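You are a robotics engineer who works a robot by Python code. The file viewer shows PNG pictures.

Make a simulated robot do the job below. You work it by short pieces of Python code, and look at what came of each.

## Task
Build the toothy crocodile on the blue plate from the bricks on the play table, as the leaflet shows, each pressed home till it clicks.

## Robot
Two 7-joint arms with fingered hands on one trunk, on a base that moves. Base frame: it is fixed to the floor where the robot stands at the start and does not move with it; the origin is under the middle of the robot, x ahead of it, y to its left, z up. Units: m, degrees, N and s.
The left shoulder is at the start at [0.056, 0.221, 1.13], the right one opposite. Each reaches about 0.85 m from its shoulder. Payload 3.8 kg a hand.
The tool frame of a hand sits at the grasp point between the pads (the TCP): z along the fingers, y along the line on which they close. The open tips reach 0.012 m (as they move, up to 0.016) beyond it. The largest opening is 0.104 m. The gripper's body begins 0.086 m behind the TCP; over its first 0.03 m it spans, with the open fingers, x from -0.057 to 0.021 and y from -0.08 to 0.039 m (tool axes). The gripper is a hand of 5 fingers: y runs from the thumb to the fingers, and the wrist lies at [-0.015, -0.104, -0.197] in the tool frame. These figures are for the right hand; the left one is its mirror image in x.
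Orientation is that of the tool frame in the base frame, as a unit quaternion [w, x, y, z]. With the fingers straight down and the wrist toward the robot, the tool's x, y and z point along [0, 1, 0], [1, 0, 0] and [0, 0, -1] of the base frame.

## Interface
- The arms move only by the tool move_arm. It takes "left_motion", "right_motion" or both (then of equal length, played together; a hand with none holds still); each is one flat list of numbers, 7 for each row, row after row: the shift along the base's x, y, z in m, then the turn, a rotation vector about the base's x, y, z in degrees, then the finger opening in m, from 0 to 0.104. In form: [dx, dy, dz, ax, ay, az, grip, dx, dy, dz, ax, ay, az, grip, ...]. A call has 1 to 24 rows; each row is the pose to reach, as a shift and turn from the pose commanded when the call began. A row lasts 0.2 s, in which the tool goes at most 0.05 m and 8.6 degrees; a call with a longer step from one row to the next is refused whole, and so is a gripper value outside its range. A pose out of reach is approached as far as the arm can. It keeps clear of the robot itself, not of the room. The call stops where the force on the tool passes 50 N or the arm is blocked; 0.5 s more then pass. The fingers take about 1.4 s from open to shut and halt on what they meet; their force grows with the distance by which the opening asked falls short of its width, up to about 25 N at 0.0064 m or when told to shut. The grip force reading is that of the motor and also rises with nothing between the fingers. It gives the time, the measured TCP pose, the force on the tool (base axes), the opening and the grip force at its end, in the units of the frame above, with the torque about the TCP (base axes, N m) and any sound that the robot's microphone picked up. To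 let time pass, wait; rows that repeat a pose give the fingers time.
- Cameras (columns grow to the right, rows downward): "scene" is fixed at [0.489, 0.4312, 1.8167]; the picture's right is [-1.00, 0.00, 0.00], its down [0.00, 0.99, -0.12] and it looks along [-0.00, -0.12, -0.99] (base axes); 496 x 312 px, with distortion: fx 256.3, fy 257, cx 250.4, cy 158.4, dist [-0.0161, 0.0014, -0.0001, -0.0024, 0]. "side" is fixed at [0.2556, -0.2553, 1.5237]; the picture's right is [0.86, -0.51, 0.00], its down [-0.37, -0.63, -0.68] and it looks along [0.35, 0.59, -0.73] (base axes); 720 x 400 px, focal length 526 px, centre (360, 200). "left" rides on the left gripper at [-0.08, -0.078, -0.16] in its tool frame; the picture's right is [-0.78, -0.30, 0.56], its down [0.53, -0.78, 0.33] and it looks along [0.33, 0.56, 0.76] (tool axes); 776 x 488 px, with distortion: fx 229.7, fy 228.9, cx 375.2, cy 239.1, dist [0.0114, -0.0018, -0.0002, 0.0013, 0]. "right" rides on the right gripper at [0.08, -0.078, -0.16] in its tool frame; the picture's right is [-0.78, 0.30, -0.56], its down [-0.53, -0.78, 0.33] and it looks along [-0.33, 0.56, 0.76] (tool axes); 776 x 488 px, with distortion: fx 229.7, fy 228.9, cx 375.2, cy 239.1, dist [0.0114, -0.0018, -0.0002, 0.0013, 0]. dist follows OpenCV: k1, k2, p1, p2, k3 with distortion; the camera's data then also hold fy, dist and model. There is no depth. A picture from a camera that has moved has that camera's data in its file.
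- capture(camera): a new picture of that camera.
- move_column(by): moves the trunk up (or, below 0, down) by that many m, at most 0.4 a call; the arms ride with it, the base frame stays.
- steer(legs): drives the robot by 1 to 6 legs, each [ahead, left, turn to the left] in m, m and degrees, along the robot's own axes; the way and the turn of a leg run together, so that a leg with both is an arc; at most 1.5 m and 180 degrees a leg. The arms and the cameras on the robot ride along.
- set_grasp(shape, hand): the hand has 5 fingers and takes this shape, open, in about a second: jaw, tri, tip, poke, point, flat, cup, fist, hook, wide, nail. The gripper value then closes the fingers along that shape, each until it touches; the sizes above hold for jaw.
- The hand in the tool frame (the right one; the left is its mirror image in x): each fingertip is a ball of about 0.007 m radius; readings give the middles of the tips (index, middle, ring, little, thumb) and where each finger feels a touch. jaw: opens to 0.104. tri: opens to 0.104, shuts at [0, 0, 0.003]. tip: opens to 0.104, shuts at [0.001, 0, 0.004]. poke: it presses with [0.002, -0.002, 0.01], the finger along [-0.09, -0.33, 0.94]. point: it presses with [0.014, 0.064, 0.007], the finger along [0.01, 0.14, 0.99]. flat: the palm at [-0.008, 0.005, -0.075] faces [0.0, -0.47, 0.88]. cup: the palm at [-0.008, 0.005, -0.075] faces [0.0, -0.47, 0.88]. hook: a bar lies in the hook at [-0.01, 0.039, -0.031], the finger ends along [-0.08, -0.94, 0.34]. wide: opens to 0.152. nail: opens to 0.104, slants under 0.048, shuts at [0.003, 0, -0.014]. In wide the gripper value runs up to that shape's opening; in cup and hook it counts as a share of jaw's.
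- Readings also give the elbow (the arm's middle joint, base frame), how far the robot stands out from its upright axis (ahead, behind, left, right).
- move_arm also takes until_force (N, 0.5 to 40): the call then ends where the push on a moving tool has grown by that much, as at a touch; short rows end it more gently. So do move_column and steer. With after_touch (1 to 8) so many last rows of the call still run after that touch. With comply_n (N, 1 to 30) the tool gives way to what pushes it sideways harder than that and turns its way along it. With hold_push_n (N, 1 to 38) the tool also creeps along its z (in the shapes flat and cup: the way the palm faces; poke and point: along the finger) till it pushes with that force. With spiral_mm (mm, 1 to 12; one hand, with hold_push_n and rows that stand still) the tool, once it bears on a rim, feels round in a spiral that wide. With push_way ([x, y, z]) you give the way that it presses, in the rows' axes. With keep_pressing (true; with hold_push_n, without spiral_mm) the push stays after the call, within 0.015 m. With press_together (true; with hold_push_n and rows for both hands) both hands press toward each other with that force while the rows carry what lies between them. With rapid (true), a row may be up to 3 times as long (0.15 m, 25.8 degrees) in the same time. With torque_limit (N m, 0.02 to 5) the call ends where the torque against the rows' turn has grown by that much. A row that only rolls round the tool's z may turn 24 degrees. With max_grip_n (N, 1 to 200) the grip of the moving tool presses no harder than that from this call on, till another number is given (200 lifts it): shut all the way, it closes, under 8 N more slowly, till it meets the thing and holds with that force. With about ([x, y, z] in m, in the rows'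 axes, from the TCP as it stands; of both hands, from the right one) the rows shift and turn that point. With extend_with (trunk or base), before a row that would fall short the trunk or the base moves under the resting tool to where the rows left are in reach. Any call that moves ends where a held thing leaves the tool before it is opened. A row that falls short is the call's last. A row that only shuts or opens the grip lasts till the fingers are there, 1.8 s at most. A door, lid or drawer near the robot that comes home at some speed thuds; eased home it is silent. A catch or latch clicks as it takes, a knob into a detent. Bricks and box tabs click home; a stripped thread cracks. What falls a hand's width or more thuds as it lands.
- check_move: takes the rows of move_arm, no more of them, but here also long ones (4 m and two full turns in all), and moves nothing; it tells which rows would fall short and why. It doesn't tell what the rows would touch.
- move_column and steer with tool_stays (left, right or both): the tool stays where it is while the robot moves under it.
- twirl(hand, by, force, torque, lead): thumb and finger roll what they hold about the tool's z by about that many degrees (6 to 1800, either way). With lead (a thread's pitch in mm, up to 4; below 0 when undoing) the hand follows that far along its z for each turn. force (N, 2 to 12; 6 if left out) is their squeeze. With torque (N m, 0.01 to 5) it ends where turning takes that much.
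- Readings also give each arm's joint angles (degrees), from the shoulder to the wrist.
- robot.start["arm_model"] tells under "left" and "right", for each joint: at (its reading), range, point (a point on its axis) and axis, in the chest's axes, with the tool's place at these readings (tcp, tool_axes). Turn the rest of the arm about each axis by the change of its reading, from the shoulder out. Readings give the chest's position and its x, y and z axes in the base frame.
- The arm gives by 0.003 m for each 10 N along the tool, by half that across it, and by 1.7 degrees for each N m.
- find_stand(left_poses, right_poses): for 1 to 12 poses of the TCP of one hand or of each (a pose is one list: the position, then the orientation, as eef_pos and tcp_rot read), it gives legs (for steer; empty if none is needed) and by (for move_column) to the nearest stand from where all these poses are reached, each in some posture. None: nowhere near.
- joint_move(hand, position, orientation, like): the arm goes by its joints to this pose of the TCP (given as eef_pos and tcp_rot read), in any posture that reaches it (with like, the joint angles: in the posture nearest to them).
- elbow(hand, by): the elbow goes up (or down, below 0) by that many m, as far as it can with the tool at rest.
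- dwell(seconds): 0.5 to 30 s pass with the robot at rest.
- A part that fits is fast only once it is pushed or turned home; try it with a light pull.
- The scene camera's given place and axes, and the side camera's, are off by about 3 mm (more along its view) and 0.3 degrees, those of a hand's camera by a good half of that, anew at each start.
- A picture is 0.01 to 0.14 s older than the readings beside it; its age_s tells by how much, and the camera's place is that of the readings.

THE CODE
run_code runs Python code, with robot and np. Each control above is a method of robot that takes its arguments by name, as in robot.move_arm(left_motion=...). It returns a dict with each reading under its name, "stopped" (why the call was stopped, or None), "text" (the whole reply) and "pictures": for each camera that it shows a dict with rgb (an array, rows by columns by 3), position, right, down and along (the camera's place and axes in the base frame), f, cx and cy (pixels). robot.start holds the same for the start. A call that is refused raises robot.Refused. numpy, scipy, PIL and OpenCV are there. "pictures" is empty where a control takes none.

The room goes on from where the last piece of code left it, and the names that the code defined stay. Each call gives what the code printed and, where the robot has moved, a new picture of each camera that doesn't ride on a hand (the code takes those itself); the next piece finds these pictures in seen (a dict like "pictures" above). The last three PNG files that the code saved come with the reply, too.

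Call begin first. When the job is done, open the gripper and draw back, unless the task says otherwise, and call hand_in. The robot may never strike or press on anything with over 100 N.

Request:
begin()

```text
The code runs in /workdir/runs/start0.
clock: 0.0
left_eef_pos: [0.4647, 0.3581, 1.0282]
left_tcp_rot: [-0.001, 0.707, 0.707, 0.0]
left_contact_force: [0.9, 0.3, 0.6]
left_moment: [0.03, -0.05, 0.0]
left_opening: 0.1039
left_grasp_force: 0.0
left_shape: jaw
left_fingertips: [[-0.0066, 0.0573, 0.0028], [0.0111, 0.0595, 0.0038], [0.0283, 0.0595, 0.0002], [0.0434, 0.0565, -0.0191], [-0.0005, -0.0585, 0.002]]
left_joint angles: [34.5, 49.3, 12.0, 122.0, 53.7, -107.5, 17.5]
left_elbow: [0.1615, 0.4448, 0.9782]
right_eef_pos: [0.4483, -0.0916, 0.9364]
right_tcp_rot: [0.0, 0.707, 0.707, -0.001]
right_contact_force: [-0.2, 0.0, 0.1]
right_moment: [-0.01, -0.01, -0.01]
right_opening: 0.1036
right_grasp_force: 0.1
right_shape: jaw
right_fingertips: [[0.0068, 0.0578, 0.0029], [-0.011, 0.0595, 0.0035], [-0.0275, 0.0585, 0.0002], [-0.0426, 0.0569, -0.0191], [-0.0004, -0.0584, 0.0025]]
right_joint angles: [25.5, -10.4, -19.5, 131.7, -17.6, -114.0, 7.8]
right_elbow: [0.164, -0.1585, 0.8652]
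trunk travel left (down, up): [-0.21, 0.247]
robot x, y, heading: [-0.0002, 0.0026, -0.0]
stands out: [0.54, 0.316, 0.522, 0.297]
chest position: [0.0156, -0.0002, 1.1358]
chest axes: [[0.9872, 0.0, -0.1598], [0.0, 1.0, -0.0001], [0.1598, 0.0001, 0.9872]]
at 0 s; pictures: scene, side
```

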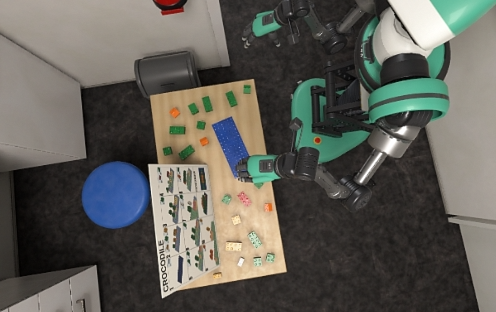

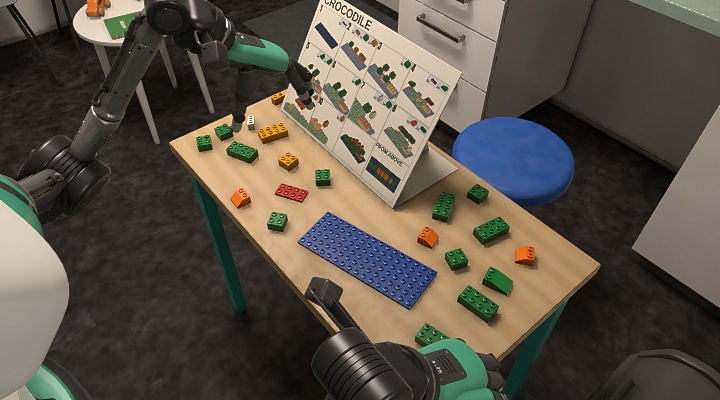

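```python
import numpy as np, cv2
from PIL import Image
print(robot.start.keys())
for k,v in robot.start.items():
    if k not in('pictures','text'): print(k, v)
def save(p,name,s=1,crop=None):
    im=p['rgb'] if isinstance(p,dict) else p
    if crop: im=im[crop[1]:crop[3],crop[0]:crop[2]]
    im=cv2.resize(im,None,fx=s,fy=s,interpolation=cv2.INTER_CUBIC) if s!=1 else im
    Image.fromarray(im).save(name)
P={}
for c in ['left','right','side']:
    r=robot.capture(camera=c)
    P[c]=r['pictures'][c]
    print({k:v for k,v in P[c].items() if k!='rgb'})
    save(P[c],c+'.png',2)
```

```text
dict_keys(['stopped', 'text', 'clock', 'left_eef_pos', 'left_tcp_rot', 'left_contact_force', 'left_moment', 'left_opening', 'left_grasp_force', 'left_shape', 'left_fingertips', 'left_joint angles', 'left_elbow', 'right_eef_pos', 'right_tcp_rot', 'right_contact_force', 'right_moment', 'right_opening', 'right_grasp_force', 'right_shape', 'right_fingertips', 'right_joint angles', 'right_elbow', 'trunk travel left (down, up)', 'robot x, y, heading', 'stands out', 'chest position', 'chest axes', 'pictures', 'arm_model'])
stopped None
clock 0.0
left_eef_pos [0.4647, 0.3581, 1.0282]
left_tcp_rot [-0.001, 0.707, 0.707, 0.0]
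left_contact_force [0.9, 0.3, 0.6]
left_moment [0.03, -0.05, 0.0]
left_opening 0.1039
left_grasp_force 0.0
left_shape jaw
left_fingertips [[-0.0066, 0.0573, 0.0028], [0.0111, 0.0595, 0.0038], [0.0283, 0.0595, 0.0002], [0.0434, 0.0565, -0.0191], [-0.0005, -0.0585, 0.002]]
left_joint angles [34.5, 49.3, 12.0, 122.0, 53.7, -107.5, 17.5]
left_elbow [0.1615, 0.4448, 0.9782]
right_eef_pos [0.4483, -0.0916, 0.9364]
right_tcp_rot [0.0, 0.707, 0.707, -0.001]
right_contact_force [-0.2, 0.0, 0.1]
right_moment [-0.01, -0.01, -0.01]
right_opening 0.1036
right_grasp_force 0.1
right_shape jaw
right_fingertips [[0.0068, 0.0578, 0.0029], [-0.011, 0.0595, 0.0035], [-0.0275, 0.0585, 0.0002], [-0.0426, 0.0569, -0.0191], [-0.0004, -0.0584, 0.0025]]
right_joint angles [25.5, -10.4, -19.5, 131.7, -17.6, -114.0, 7.8]
right_elbow [0.164, -0.1585, 0.8652]
trunk travel left (down, up) [-0.21, 0.247]
robot x, y, heading [-0.0002, 0.0026, -0.0]
stands out [0.54, 0.316, 0.522, 0.297]
chest position [0.0156, -0.0002, 1.1358]
chest axes [[0.9872, 0.0, -0.1598], [0.0, 1.0, -0.0001], [0.1598, 0.0001, 0.9872]]
arm_model {'left': {'at': [34.46, 49.33, 12.01, 122.03, 53.72, -107.52, 17.54], 'range': [[-66.0, 170.0], [-23.0, 147.0], [-147.0, 147.0], [2.0, 144.0], [-164.0, 164.0], [-115.0, 115.0], [-172.0, 172.0]], 'point': [[0.0397, 0.152, 0.0002], [0.0397, 0.221, 0.0003], [0.072, 0.2874, -0.0468], [0.1686, 0.4465, -0.1364], [0.2324, 0.4375, -0.0484], [0.3243, 0.3734, 0.1445], [0.364, 0.3734, 0.1064]], 'axis': [[0.0, -1.0, -0.0001], [0.8244, 0.0, 0.5661], [-0.3689, -0.7586, 0.5371], [0.5915, -0.6373, -0.4939], [-0.4122, 0.2875, -0.8646], [-0.2086, -0.9535, -0.2176], [-0.7217, -0.0001, 0.6922]], 'slides': [False, False, False, False, False, False, False], 'tcp': [0.4589, 0.3584, -0.0336], 'tool_axes': [[0.0,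 1.0, 0.0002], [0.9871, -0.0001, 0.1598], [0.1598, 0.0001, -0.9871]]}, 'right': {'at': [25.54, -10.41, -19.46, 131.75, -17.64, -114.01, 7.81], 'range': [[-66.0, 170.0], [-23.0, 147.0], [-147.0, 147.0], [2.0, 144.0], [-164.0, 164.0], [-115.0, 115.0], [-172.0, 172.0]], 'point': [[0.0397, -0.1522, 0.0002], [0.0397, -0.2212, 0.0002], [0.0769, -0.2054, -0.0775], [0.188, -0.1587, -0.2453], [0.2485, -0.1353, -0.1577], [0.3228, -0.1076, 0.0508], [0.3625, -0.1076, 0.0127]], 'axis': [[0.0, -1.0, -0.0001], [-0.9022, 0.0, -0.4313], [0.4242, 0.1808, -0.8873], [0.3741, -0.9273, -0.0101], [0.3328, 0.1241, 0.9348], [0.0942, -0.9907, 0.098], [0.7217, 0.0001, -0.6922]], 'slides': [False, False, False, False, False, False, False], 'tcp': [0.4574, -0.0926, -0.1272], 'tool_axes': [[-0.0001, 1.0, 0.0001], [0.9871, 0.0, 0.1598], [0.1598, 0.0001, -0.9871]]}}
{'position': array([0.3874, 0.2766, 1.1893]), 'right': array([-0.2954, -0.7765, -0.5566]), 'down': array([-0.7765,  0.5345, -0.3336]), 'along': array([ 0.5565,  0.3336, -0.7608]), 'f': 229.7, 'cx': 375.2, 'cy': 239.1, 'fy': 228.9, 'dist': array([ 0.0114, -0.0018, -0.0002,  0.0013,  0.    ]), 'model': 'radial', 'age_s': 0.028}
{'position': array([ 0.3704, -0.0129,  1.0972]), 'right': array([ 0.2975, -0.7764,  0.5557]), 'down': array([-0.7767, -0.5353, -0.3322]), 'along': array([ 0.5553, -0.3327, -0.7622]), 'f': 229.7, 'cx': 375.2, 'cy': 239.1, 'fy': 228.9, 'dist': array([ 0.0114, -0.0018, -0.0002,  0.0013,  0.    ]), 'model': 'radial', 'age_s': 0.03}
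{'position': array([ 0.2556, -0.2553,  1.5237]), 'right': array([ 0.8609, -0.5087,  0.    ]), 'down': array([-0.3728, -0.6309, -0.6804]), 'along': array([ 0.3461,  0.5858, -0.7328]), 'f': 525.8, 'cx': 360.0, 'cy': 200.0, 'age_s': 0.02}
at 0 s; pictures: left.png, right.png, side.png
```

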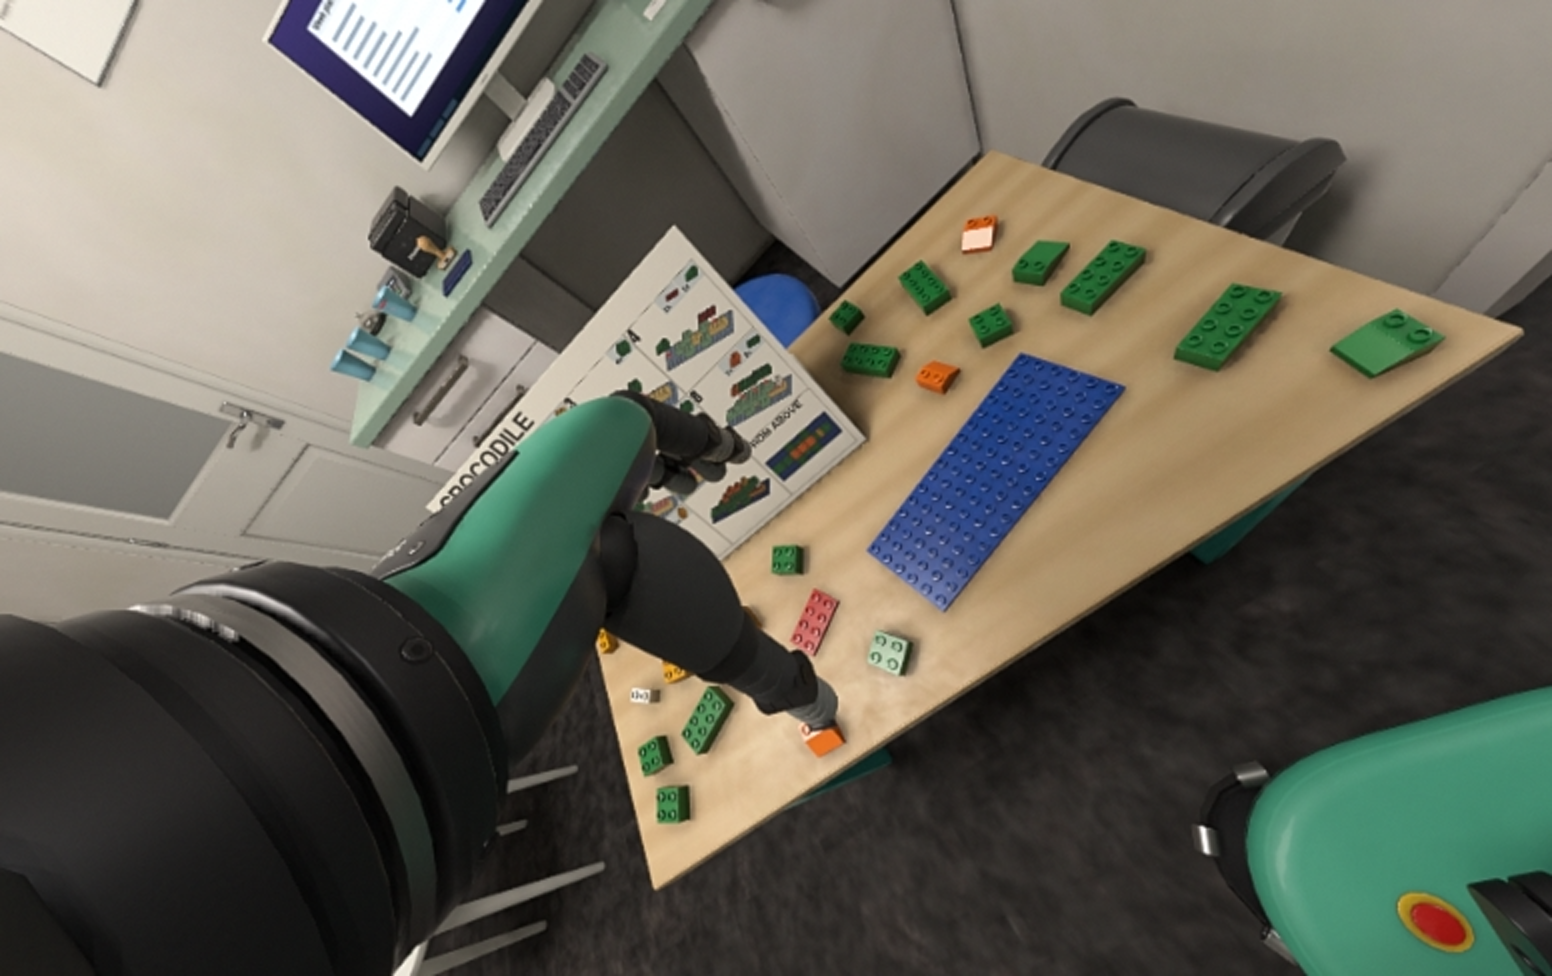

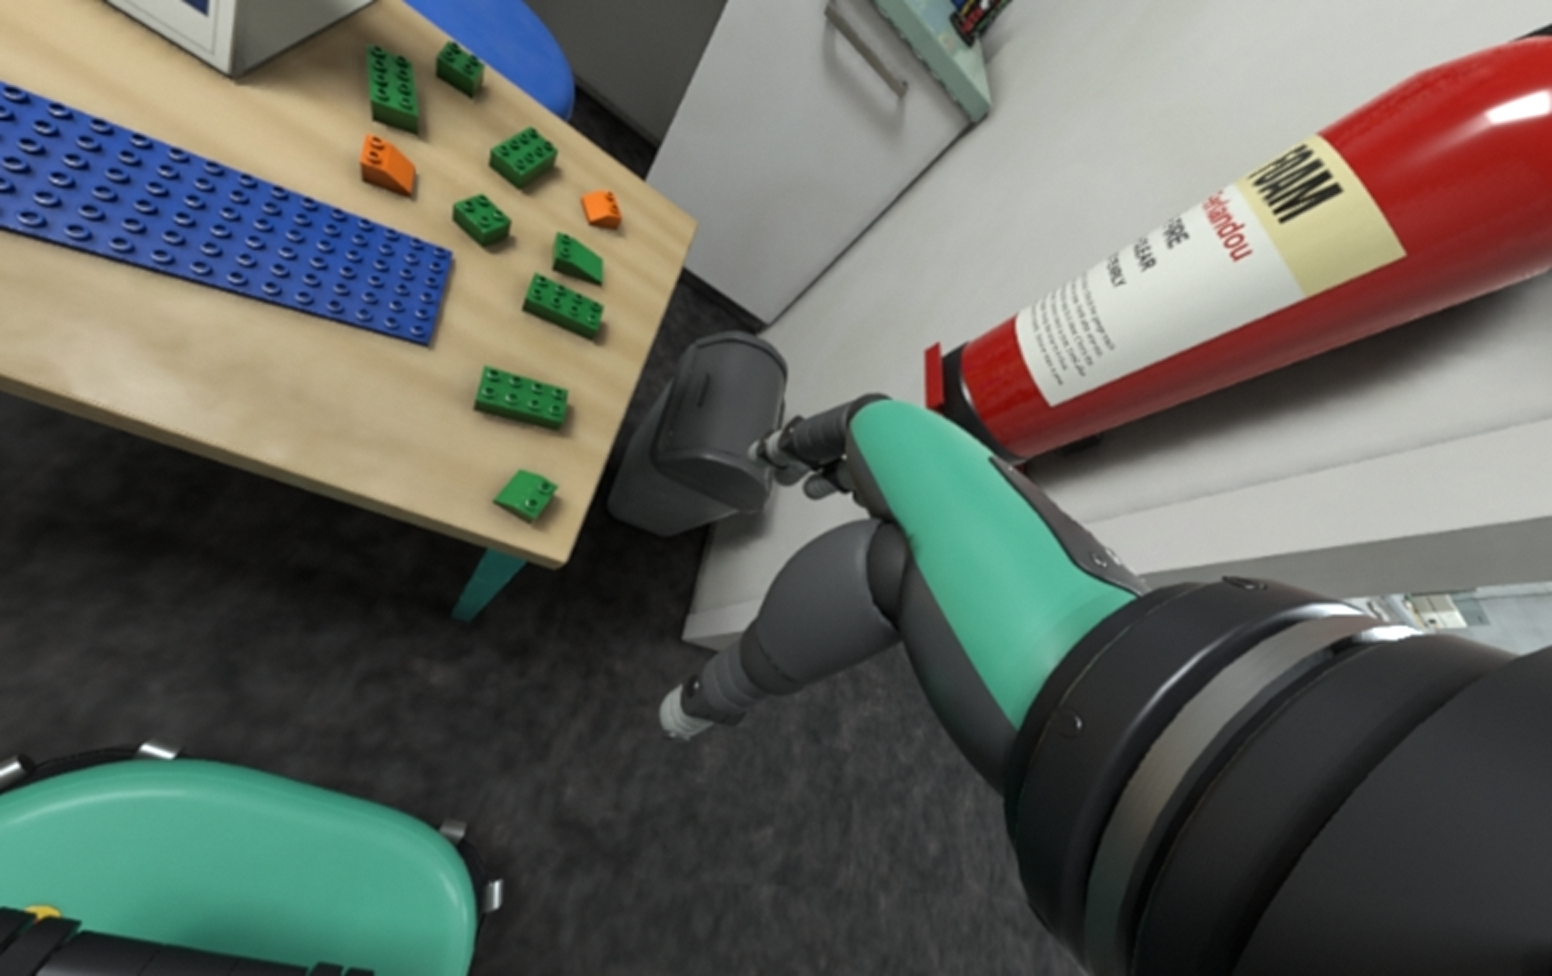

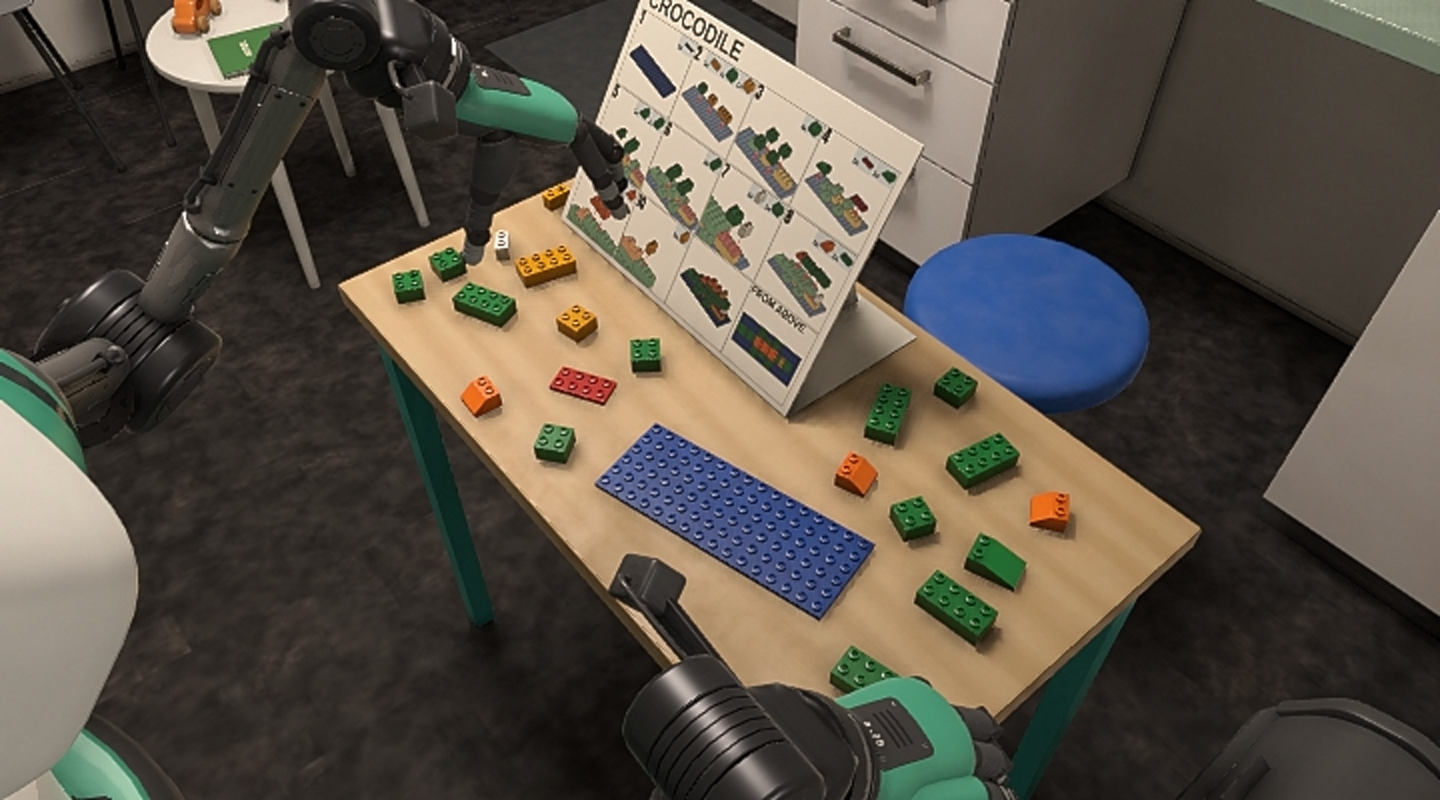

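```python
from scipy.spatial.transform import Rotation as Rot
from scipy.optimize import least_squares
def camK(p):
    K=np.array([[p['f'],0,p['cx']],[0,p.get('fy',p['f']),p['cy']],[0,0,1.]])
    d=np.array(p.get('dist',np.zeros(5)),float)
    R=np.array([p['right'],p['down'],p['along']],float)
    u,s,vt=np.linalg.svd(R); R=u@vt
    return K,d,R,np.array(p['position'],float)
def proj(p,X):
    K,d,R,c=camK(p); X=np.atleast_2d(np.asarray(X,float))
    Y=(X-c)@R.T
    x=Y[:,0]/Y[:,2]; y=Y[:,1]/Y[:,2]; r2=x*x+y*y
    k=1+d[0]*r2+d[1]*r2*r2+d[4]*r2**3
    xd=x*k+2*d[2]*x*y+d[3]*(r2+2*x*x); yd=y*k+d[2]*(r2+2*y*y)+2*d[3]*x*y
    return np.c_[K[0,0]*xd+K[0,2],K[1,1]*yd+K[1,2]]
def ray(p,uv):
    K,d,R,c=camK(p)
    n=cv2.undistortPoints(np.array(uv,float).reshape(-1,1,2),K,d).reshape(-1,2)
    v=np.c_[n,np.ones(len(n))]@R
    return c,v/np.linalg.norm(v,axis=1)[:,None]
def onz(p,uv,z):
    c,v=ray(p,uv); return c+v*((z-c[2])/v[:,2])[:,None]
def tri(obs):
    A=np.zeros((3,3));b=np.zeros(3)
    for p,uv in obs:
        c,v=ray(p,uv);v=v[0];M=np.eye(3)-np.outer(v,v);A+=M;b+=M@c
    X=np.linalg.solve(A,b)
    return X,[np.round(proj(p,X)[0]-uv,1) for p,uv in obs]
P['scene']=robot.capture(camera='scene')['pictures']['scene']
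h=lambda u,v:np.array([(u+.5)/2-.5,(v+.5)/2-.5])
for n,o in dict(
 pl_far_right=[('side',h(873,545)),('left',h(1020,354)),('right',h(453,252))],
 pl_near_right=[('side',h(820,618)),('left',h(1125,386)),('right',h(431,345))],
 pl_near_left=[('side',h(596,483)),('left',h(946,611))],
 pl_far_left=[('side',h(656,424)),('left',h(868,550))],
 tb_far_right=[('side',h(1199,528)),('left',h(992,152)),('right',h(696,221))],
 tb_near_right=[('left',h(1522,328)),('right',h(567,562))],
 tb_near_left=[('side',h(339,286)),('left',h(655,886))],
 lf_br=[('side',h(787,415)),('left',h(866,439)),('right',h(232,75))],
 lf_tr=[('side',h(923,146)),('left',h(675,226))],
 lf_bl=[('side',h(561,219)),('scene',np.array([220,284]))],
 lf_tl=[('scene',np.array([162,297])),('side',h(650,-20))],
).items():
    X,e=tri([(P[c],uv) for c,uv in o]); print(n,X.round(4),e)
save(P['scene'],'scene.png',4,(100,40,350,312))
```

```text
pl_far_right [0.6613 0.1549 0.7265] [array([ 0.4, -0.1]), array([0.6, 1.1]), array([ 0.6, -0.9])]
pl_near_right [0.576  0.1156 0.7265] [array([0.5, 0.2]), array([1. , 1.6]), array([ 0.8, -1.6])]
pl_near_left [0.4726 0.343  0.7352] [array([ 0.7, -0.3]), array([0.3, 0.7])]
pl_far_left [0.5576 0.3809 0.7348] [array([ 0.6, -0.4]), array([0.4, 0.6])]
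tb_far_right [0.9377 0.02   0.7183] [array([-1.1,  0.2]), array([-0.7,  0.8]), array([1.4, 0.1])]
tb_near_right [ 0.481  -0.0568  0.7178] [array([2.1, 2.1]), array([ 1.4, -1.8])]
tb_near_left [0.3498 0.7721 0.7128] [array([1.8, 0.9]), array([-1.3,  2.4])]
lf_br [0.6775 0.3268 0.7279] [array([-0.3,  1.1]), array([-0.1,  0.6]), array([ 0.8, -1.9])]
lf_tr [0.823  0.3481 0.9863] [array([-0.1,  1. ]), array([-0.9, -0.5])]
lf_bl [0.6343 0.8319 0.6612] [array([-5.5,  0.5]), array([-3.2, -1.3])]
lf_tl [0.763  0.7598 0.9875] [array([-0.5, -0.2]), array([-0.7,  0.2])]
at 0 s; pictures: scene.png
```

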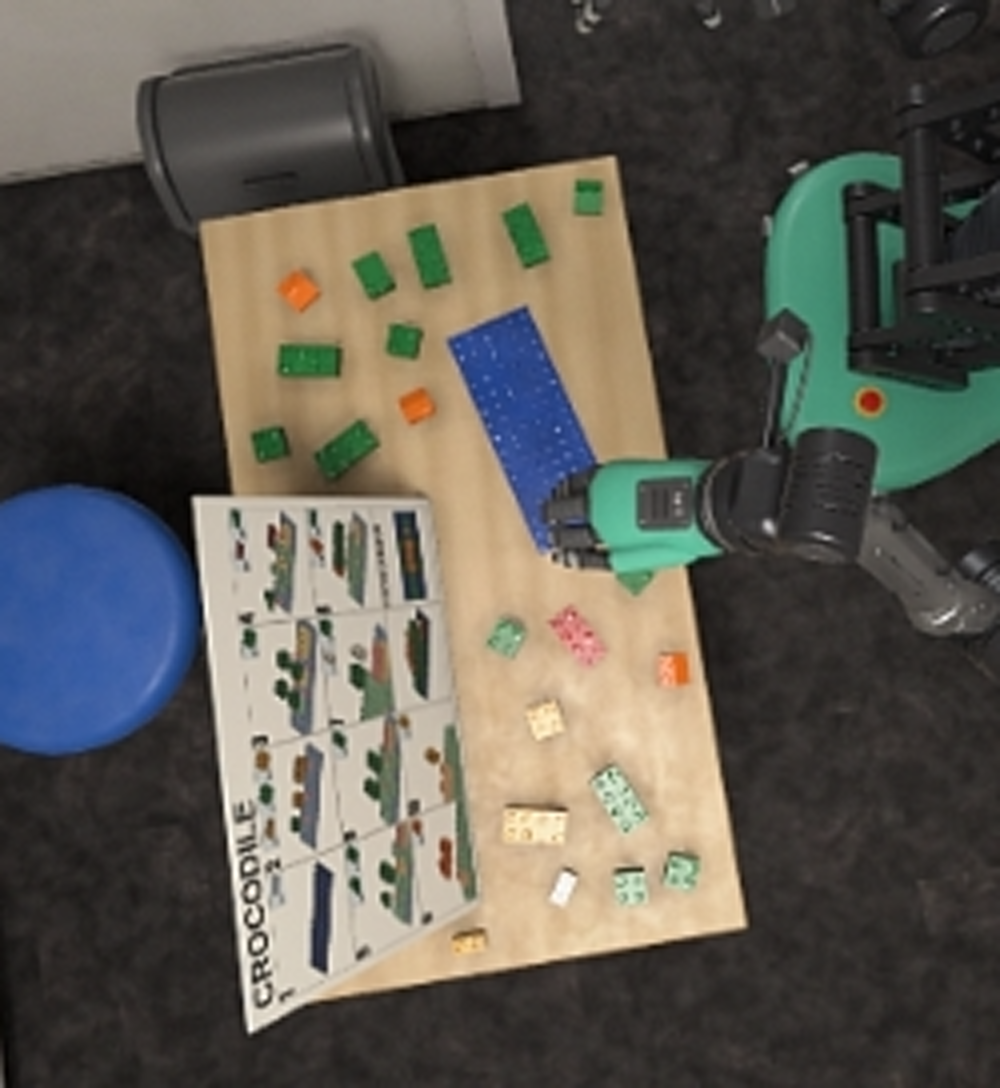

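```python
def q2R(q): return Rot.from_quat([q[1],q[2],q[3],q[0]]).as_matrix()
def R2q(R):
    q=Rot.from_matrix(R).as_quat(); return [q[3],q[0],q[1],q[2]]
RD=np.array([[0,1,0],[1,0,0],[0,0,-1.]]).T
def Rz(a): return Rot.from_euler('z',a,degrees=True).as_matrix()
def Ry(a): return Rot.from_euler('y',a,degrees=True).as_matrix()
def Rx(a): return Rot.from_euler('x',a,degrees=True).as_matrix()
S={'last':robot.start}
G={'left':0.104,'right':0.104}
def upd(r):
    S['last']=r; return r
def pose(hd):
    r=S['last']; return np.array(r[hd+'_eef_pos'],float),q2R(r[hd+'_tcp_rot'])
def brief(r,hd):
    print(hd,'t',r.get('clock'),'stop',r['stopped'],'pos',r[hd+'_eef_pos'],'rot',np.round(Rot.from_matrix(q2R(r[hd+'_tcp_rot'])@RD.T).as_rotvec(degrees=True),1),'F',r[hd+'_contact_force'],'open',r[hd+'_opening'],'gf',r[hd+'_grasp_force'])
def rows_to(hd,p,R=None,g=None,step=0.04,astep=7.5,start=None):
    p0,R0=start if start else pose(hd)
    d=np.asarray(p,float)-p0
    rv=np.zeros(3) if R is None else Rot.from_matrix(R@R0.T).as_rotvec(degrees=True)
    n=int(max(1,np.ceil(np.linalg.norm(d)/step),np.ceil(np.linalg.norm(rv)/astep)))
    g=G[hd] if g is None else g
    return d,rv,n,g
def check(hd,p,R=None):
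    d,rv,n,g=rows_to(hd,p,R)
    r=robot.check_move(**{hd+'_motion':list(map(float,np.r_[d,rv,g]))})
    return r['text']
def goto(hd,p,R=None,g=None,step=0.04,astep=7.5,quiet=False,**kw):
    while True:
        d,rv,n,gg=rows_to(hd,p,R,g,step,astep)
        m=min(n,24)
        rows=[np.r_[d*(i+1)/n,rv*(i+1)/n,gg] for i in range(m)]
        r=upd(robot.move_arm(**{hd+'_motion':list(map(float,np.concatenate(rows)))},**kw))
        G[hd]=gg
        if m==n or r['stopped']: break
    if not quiet: brief(r,hd)
    return r
def cap(c):
    r=robot.capture(camera=c); return r['pictures'][c]
LF_tr=np.array([0.823,0.3481,0.9863]);LF_br=np.array([0.6775,0.3268,0.7279]);LF_tl=np.array([0.763,0.7598,0.9875])
lu=(LF_tr-LF_tl);lu[2]=0;lu/=np.linalg.norm(lu)
lv=LF_tr-LF_br;lv-=lu*(lv@lu);lv/=np.linalg.norm(lv)
ln=np.cross(lu,lv); LO=LF_tr-lu*0.42
print(lu,lv,ln)
def rectify(p,O,eu,ev,w,hh,res,interp=cv2.INTER_CUBIC):
    nx,ny=int(round(w*res)),int(round(hh*res))
    a,b=np.meshgrid(np.arange(nx)/res,np.arange(ny)/res)
    X=O+a.reshape(-1,1)*eu+b.reshape(-1,1)*ev
    uv=proj(p,X).astype(np.float32)
    K,d,R,c=camK(p)
    Y=(X-c)@R.T
    bad=(Y[:,2]<=0)|(np.hypot(Y[:,0],Y[:,1])>2.2*Y[:,2])
    uv[bad]=-100
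    uv=uv.reshape(ny,nx,2)
    return cv2.remap(p['rgb'],uv[...,0],uv[...,1],interp)
def leaf(p,a0=0,b0=0,w=0.42,hh=0.30,res=3500):
    return rectify(p,LO+a0*lu-b0*lv,lu,-lv,w,hh,res)
r=upd(robot.set_grasp(shape='fist',hand='left')); print(r['text'])
tgt=LO+0.21*lu-0.17*lv+0.12*ln
print(tgt, check('left',tgt,Rz(10)@RD))
```

```text
[ 0.14421373 -0.98954656  0.        ] [0.48943042 0.07132821 0.86912033] [-0.86003504 -0.12533909  0.4946007 ]
clock: 1.6
left_eef_pos: [0.4646, 0.3581, 1.0283]
left_tcp_rot: [-0.001, 0.707, 0.707, 0.0]
left_contact_force: [-0.2, 0.3, 0.0]
left_moment: [0.04, 0.02, 0.01]
left_opening: 0.0
left_grasp_force: 0.0
left_shape: fist
left_fingertips: [[-0.005, -0.0072, -0.0537], [0.0086, -0.0081, -0.0522], [0.0252, -0.0094, -0.0582], [0.0377, -0.011, -0.0613], [-0.0201, 0.0206, -0.0196]]
left_joint angles: [34.5, 49.3, 12.0, 122.1, 53.7, -107.5, 17.5]
left_elbow: [0.1615, 0.4448, 0.9782]
right_eef_pos: [0.4482, -0.0916, 0.9364]
right_tcp_rot: [0.0, 0.707, 0.707, -0.001]
right_contact_force: [0.5, 0.0, 0.0]
right_moment: [0.0, 0.01, 0.04]
right_opening: 0.1036
right_grasp_force: 0.2
right_shape: jaw
right_fingertips: [[0.0068, 0.0578, 0.0029], [-0.011, 0.0595, 0.0035], [-0.0275, 0.0585, 0.0002], [-0.0426, 0.0569, -0.0191], [-0.0004, -0.0584, 0.0025]]
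right_joint angles: [25.5, -10.4, -19.5, 131.7, -17.6, -114.0, 7.8]
right_elbow: [0.164, -0.1585, 0.8652]
trunk travel left (down, up): [-0.21, 0.247]
robot x, y, heading: [-0.0002, 0.0026, -0.0]
stands out: [0.524, 0.316, 0.522, 0.297]
chest position: [0.0155, -0.0002, 1.1358]
chest axes: [[0.9872, 0.0, -0.1597], [0.0, 1.0, -0.0001], [0.1597, 0.0001, 0.9872]]
[0.60630774 0.52873829 0.89790163] every row is in reach
left fingertips at the last pose, as now bent (base frame): [[0.6, 0.523, 0.953], [0.596, 0.537, 0.951], [0.591, 0.552, 0.958], [0.589, 0.564, 0.961], [0.63, 0.513, 0.919]]
at 2 s; pictures: scene, side
```

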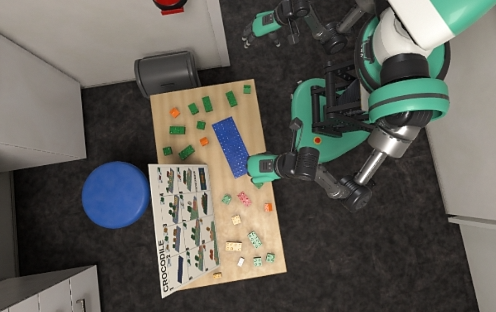

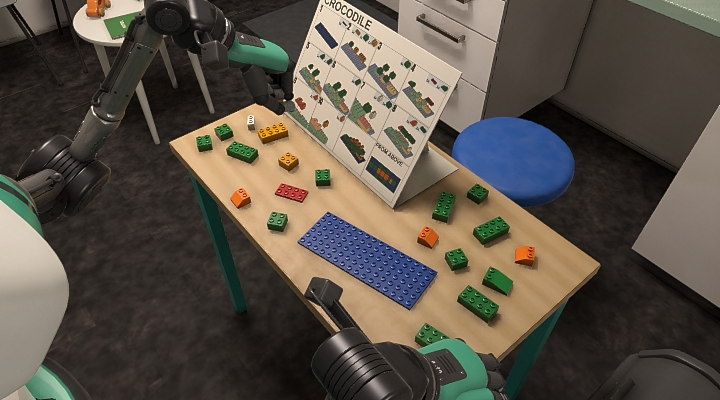

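```python
G['left']=0.0
tgt=LO+0.17*lu-0.20*lv+0.10*ln
print(tgt,check('left',tgt,Rz(25)@RD))
r=goto('left',tgt,Rz(25)@RD)
p=cap('left'); LP=[p]
save(p,'a.png',2); save(leaf(p),'b.png')
```

```text
[0.60305698 0.56868709 0.861936  ] every row is in reach
left fingertips at the last pose, as now bent (base frame): [[0.598, 0.562, 0.917], [0.592, 0.574, 0.915], [0.582, 0.587, 0.922], [0.577, 0.598, 0.925], [0.63, 0.56, 0.883]]
left t 3.8 stop None pos [0.599, 0.5686, 0.8634] rot [-0.1 -0.2 24.7] F [0.8, 0.1, -0.1] open 0.0 gf 0.1
at 4 s; pictures: scene, side, a.png, b.png
```

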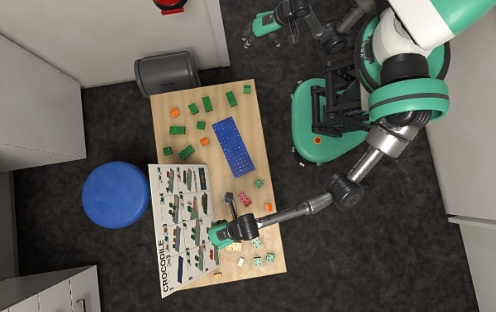

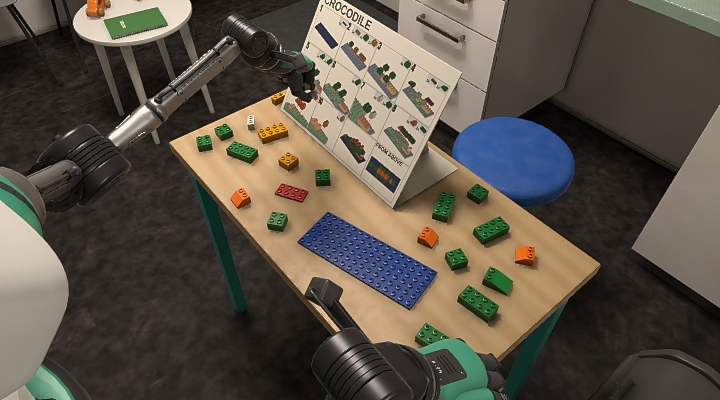

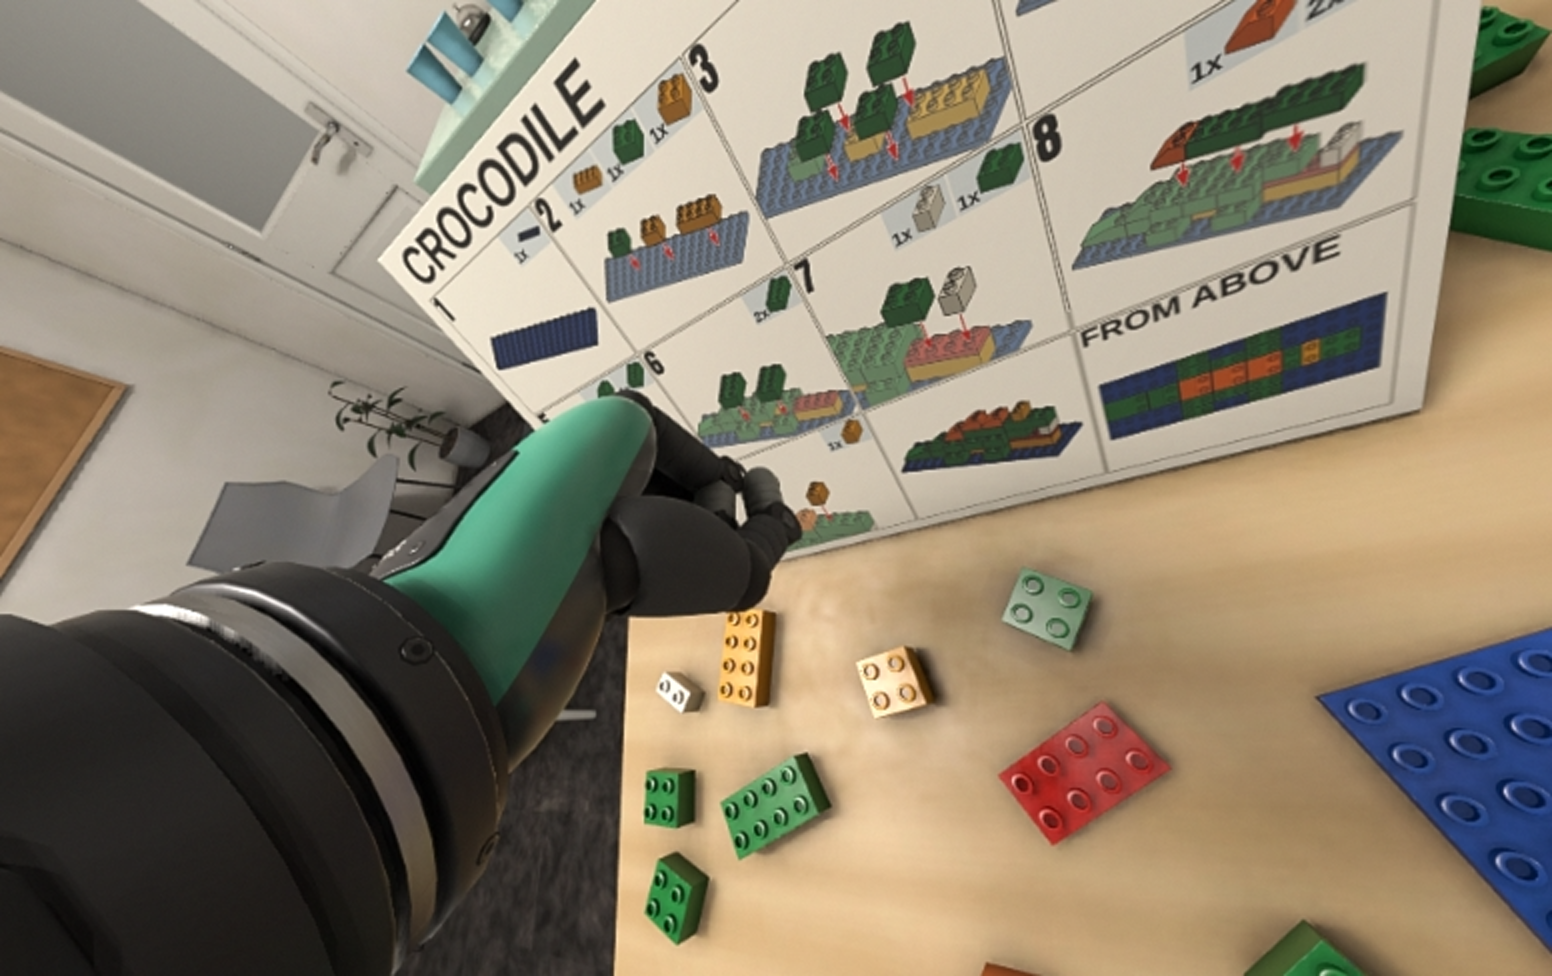

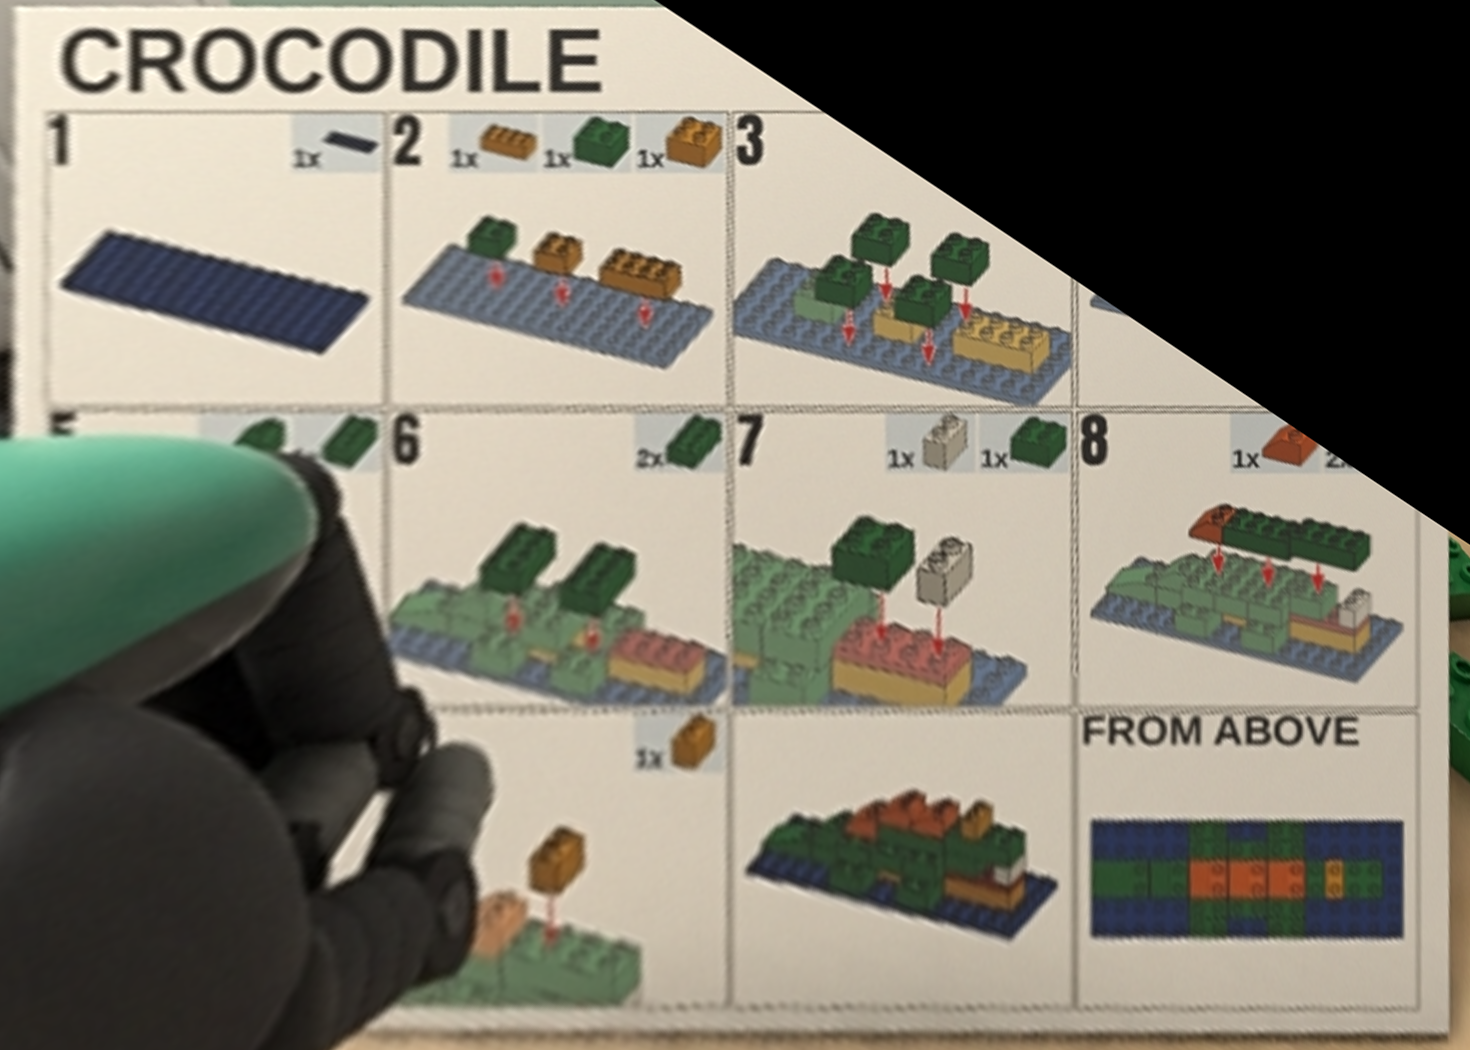

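```python
def lview(a,b,n=0.06,yaw=25):
    tgt=LO+a*lu-b*lv+n*ln
    c=check('left',tgt,Rz(yaw)@RD)
    if 'every row is in reach' not in c: print(c); return None
    goto('left',tgt,Rz(yaw)@RD,step=0.03)
    upd(robot.dwell(seconds=0.5))
    p=cap('left'); LP.append(p); return p
def panel(p,i,j,res=9000):
    return leaf(p,0.012+0.098*j,0.030+0.0855*i,0.102,0.089,res)
p1=lview(0.05,0.15,0.06,30)
save(leaf(p1,0,0.02,0.32,0.2,4800),'a.png')
p2=lview(0.15,0.15,0.06,30)
save(leaf(p2,0.1,0.02,0.32,0.2,4800),'b.png')
p3=lview(0.26,0.15,0.06,30)
save(leaf(p3,0.1,0.02,0.32,0.2,4800),'c.png')
```

```text
left hand would fall short: row 1 (row 1: the arm is stretched; short by 0.047 m and 2.0 degrees; no clear posture reaches the last pose from here; it does with the base 0.071 m ahead and 0.071 to the left; with extend_with the robot looks for a place from which the rows are in reach)
left fingertips at the last pose, as now bent (base frame): [[0.646, 0.689, 0.944], [0.638, 0.701, 0.943], [0.627, 0.713, 0.948], [0.621, 0.723, 0.953], [0.673, 0.689, 0.906]]
Traceback (most recent call last):
  File "code3", line 57, in leaf
    return rectify(p,LO+a0*lu-b0*lv,lu,-lv,w,hh,res)
  File "code3", line 49, in rectify
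    uv=proj(p,X).astype(np.float32)
       ~~~~^^^^^
  File "code2", line 11, in proj
    K,d,R,c=camK(p); X=np.atleast_2d(np.asarray(X,float))
            ~~~~^^^
  File "code2", line 5, in camK
    K=np.array([[p['f'],0,p['cx']],[0,p.get('fy',p['f']),p['cy']],[0,0,1.]])
                 ~^^^^^
TypeError: 'NoneType' object is not subscriptable
at 4 s; pictures: scene, side
```

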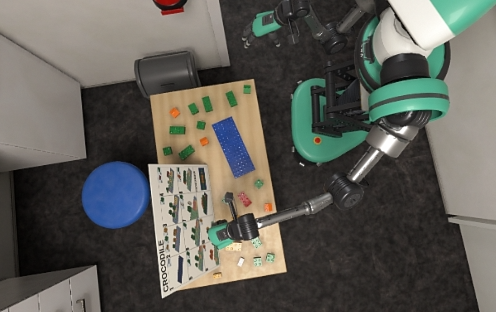

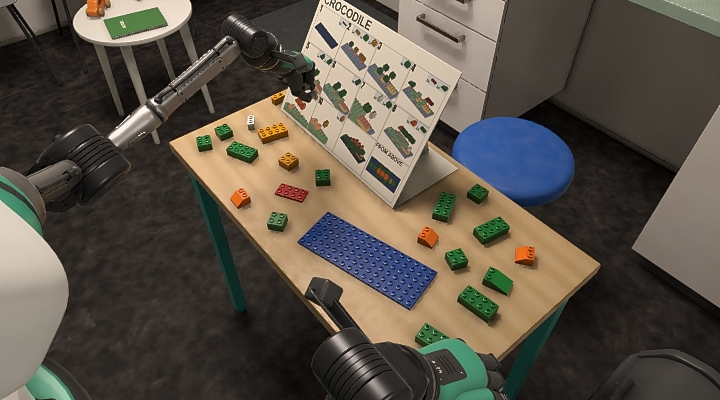

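```python
p2=lview(0.16,0.155,0.06,28)
save(leaf(p2,0.1,0.02,0.32,0.2,4800),'a.png')
p3=lview(0.26,0.14,0.06,28)
save(leaf(p3,0.2,0.02,0.22,0.2,6000),'b.png')
p4=lview(0.26,0.24,0.06,28)
save(leaf(p4,0.2,0.10,0.22,0.2,6000),'c.png')
```

```text
left t 4.9 stop None pos [0.6611, 0.5866, 0.8787] rot [ 0.1  0.1 28.2] F [0.3, 0.7, -0.9] open 0.0 gf 0.0
left t 6.7 stop None pos [0.6814, 0.4908, 0.8978] rot [ 0.1  0.1 28.2] F [-0.7, 0.4, -0.2] open 0.0 gf 0.0
left t 8.5 stop None pos [0.629, 0.4829, 0.8073] rot [-0.3  0.  27.8] F [-0.3, -1.1, 0.0] open 0.0 gf 0.1
at 9 s; pictures: scene, side, a.png, b.png, c.png
```

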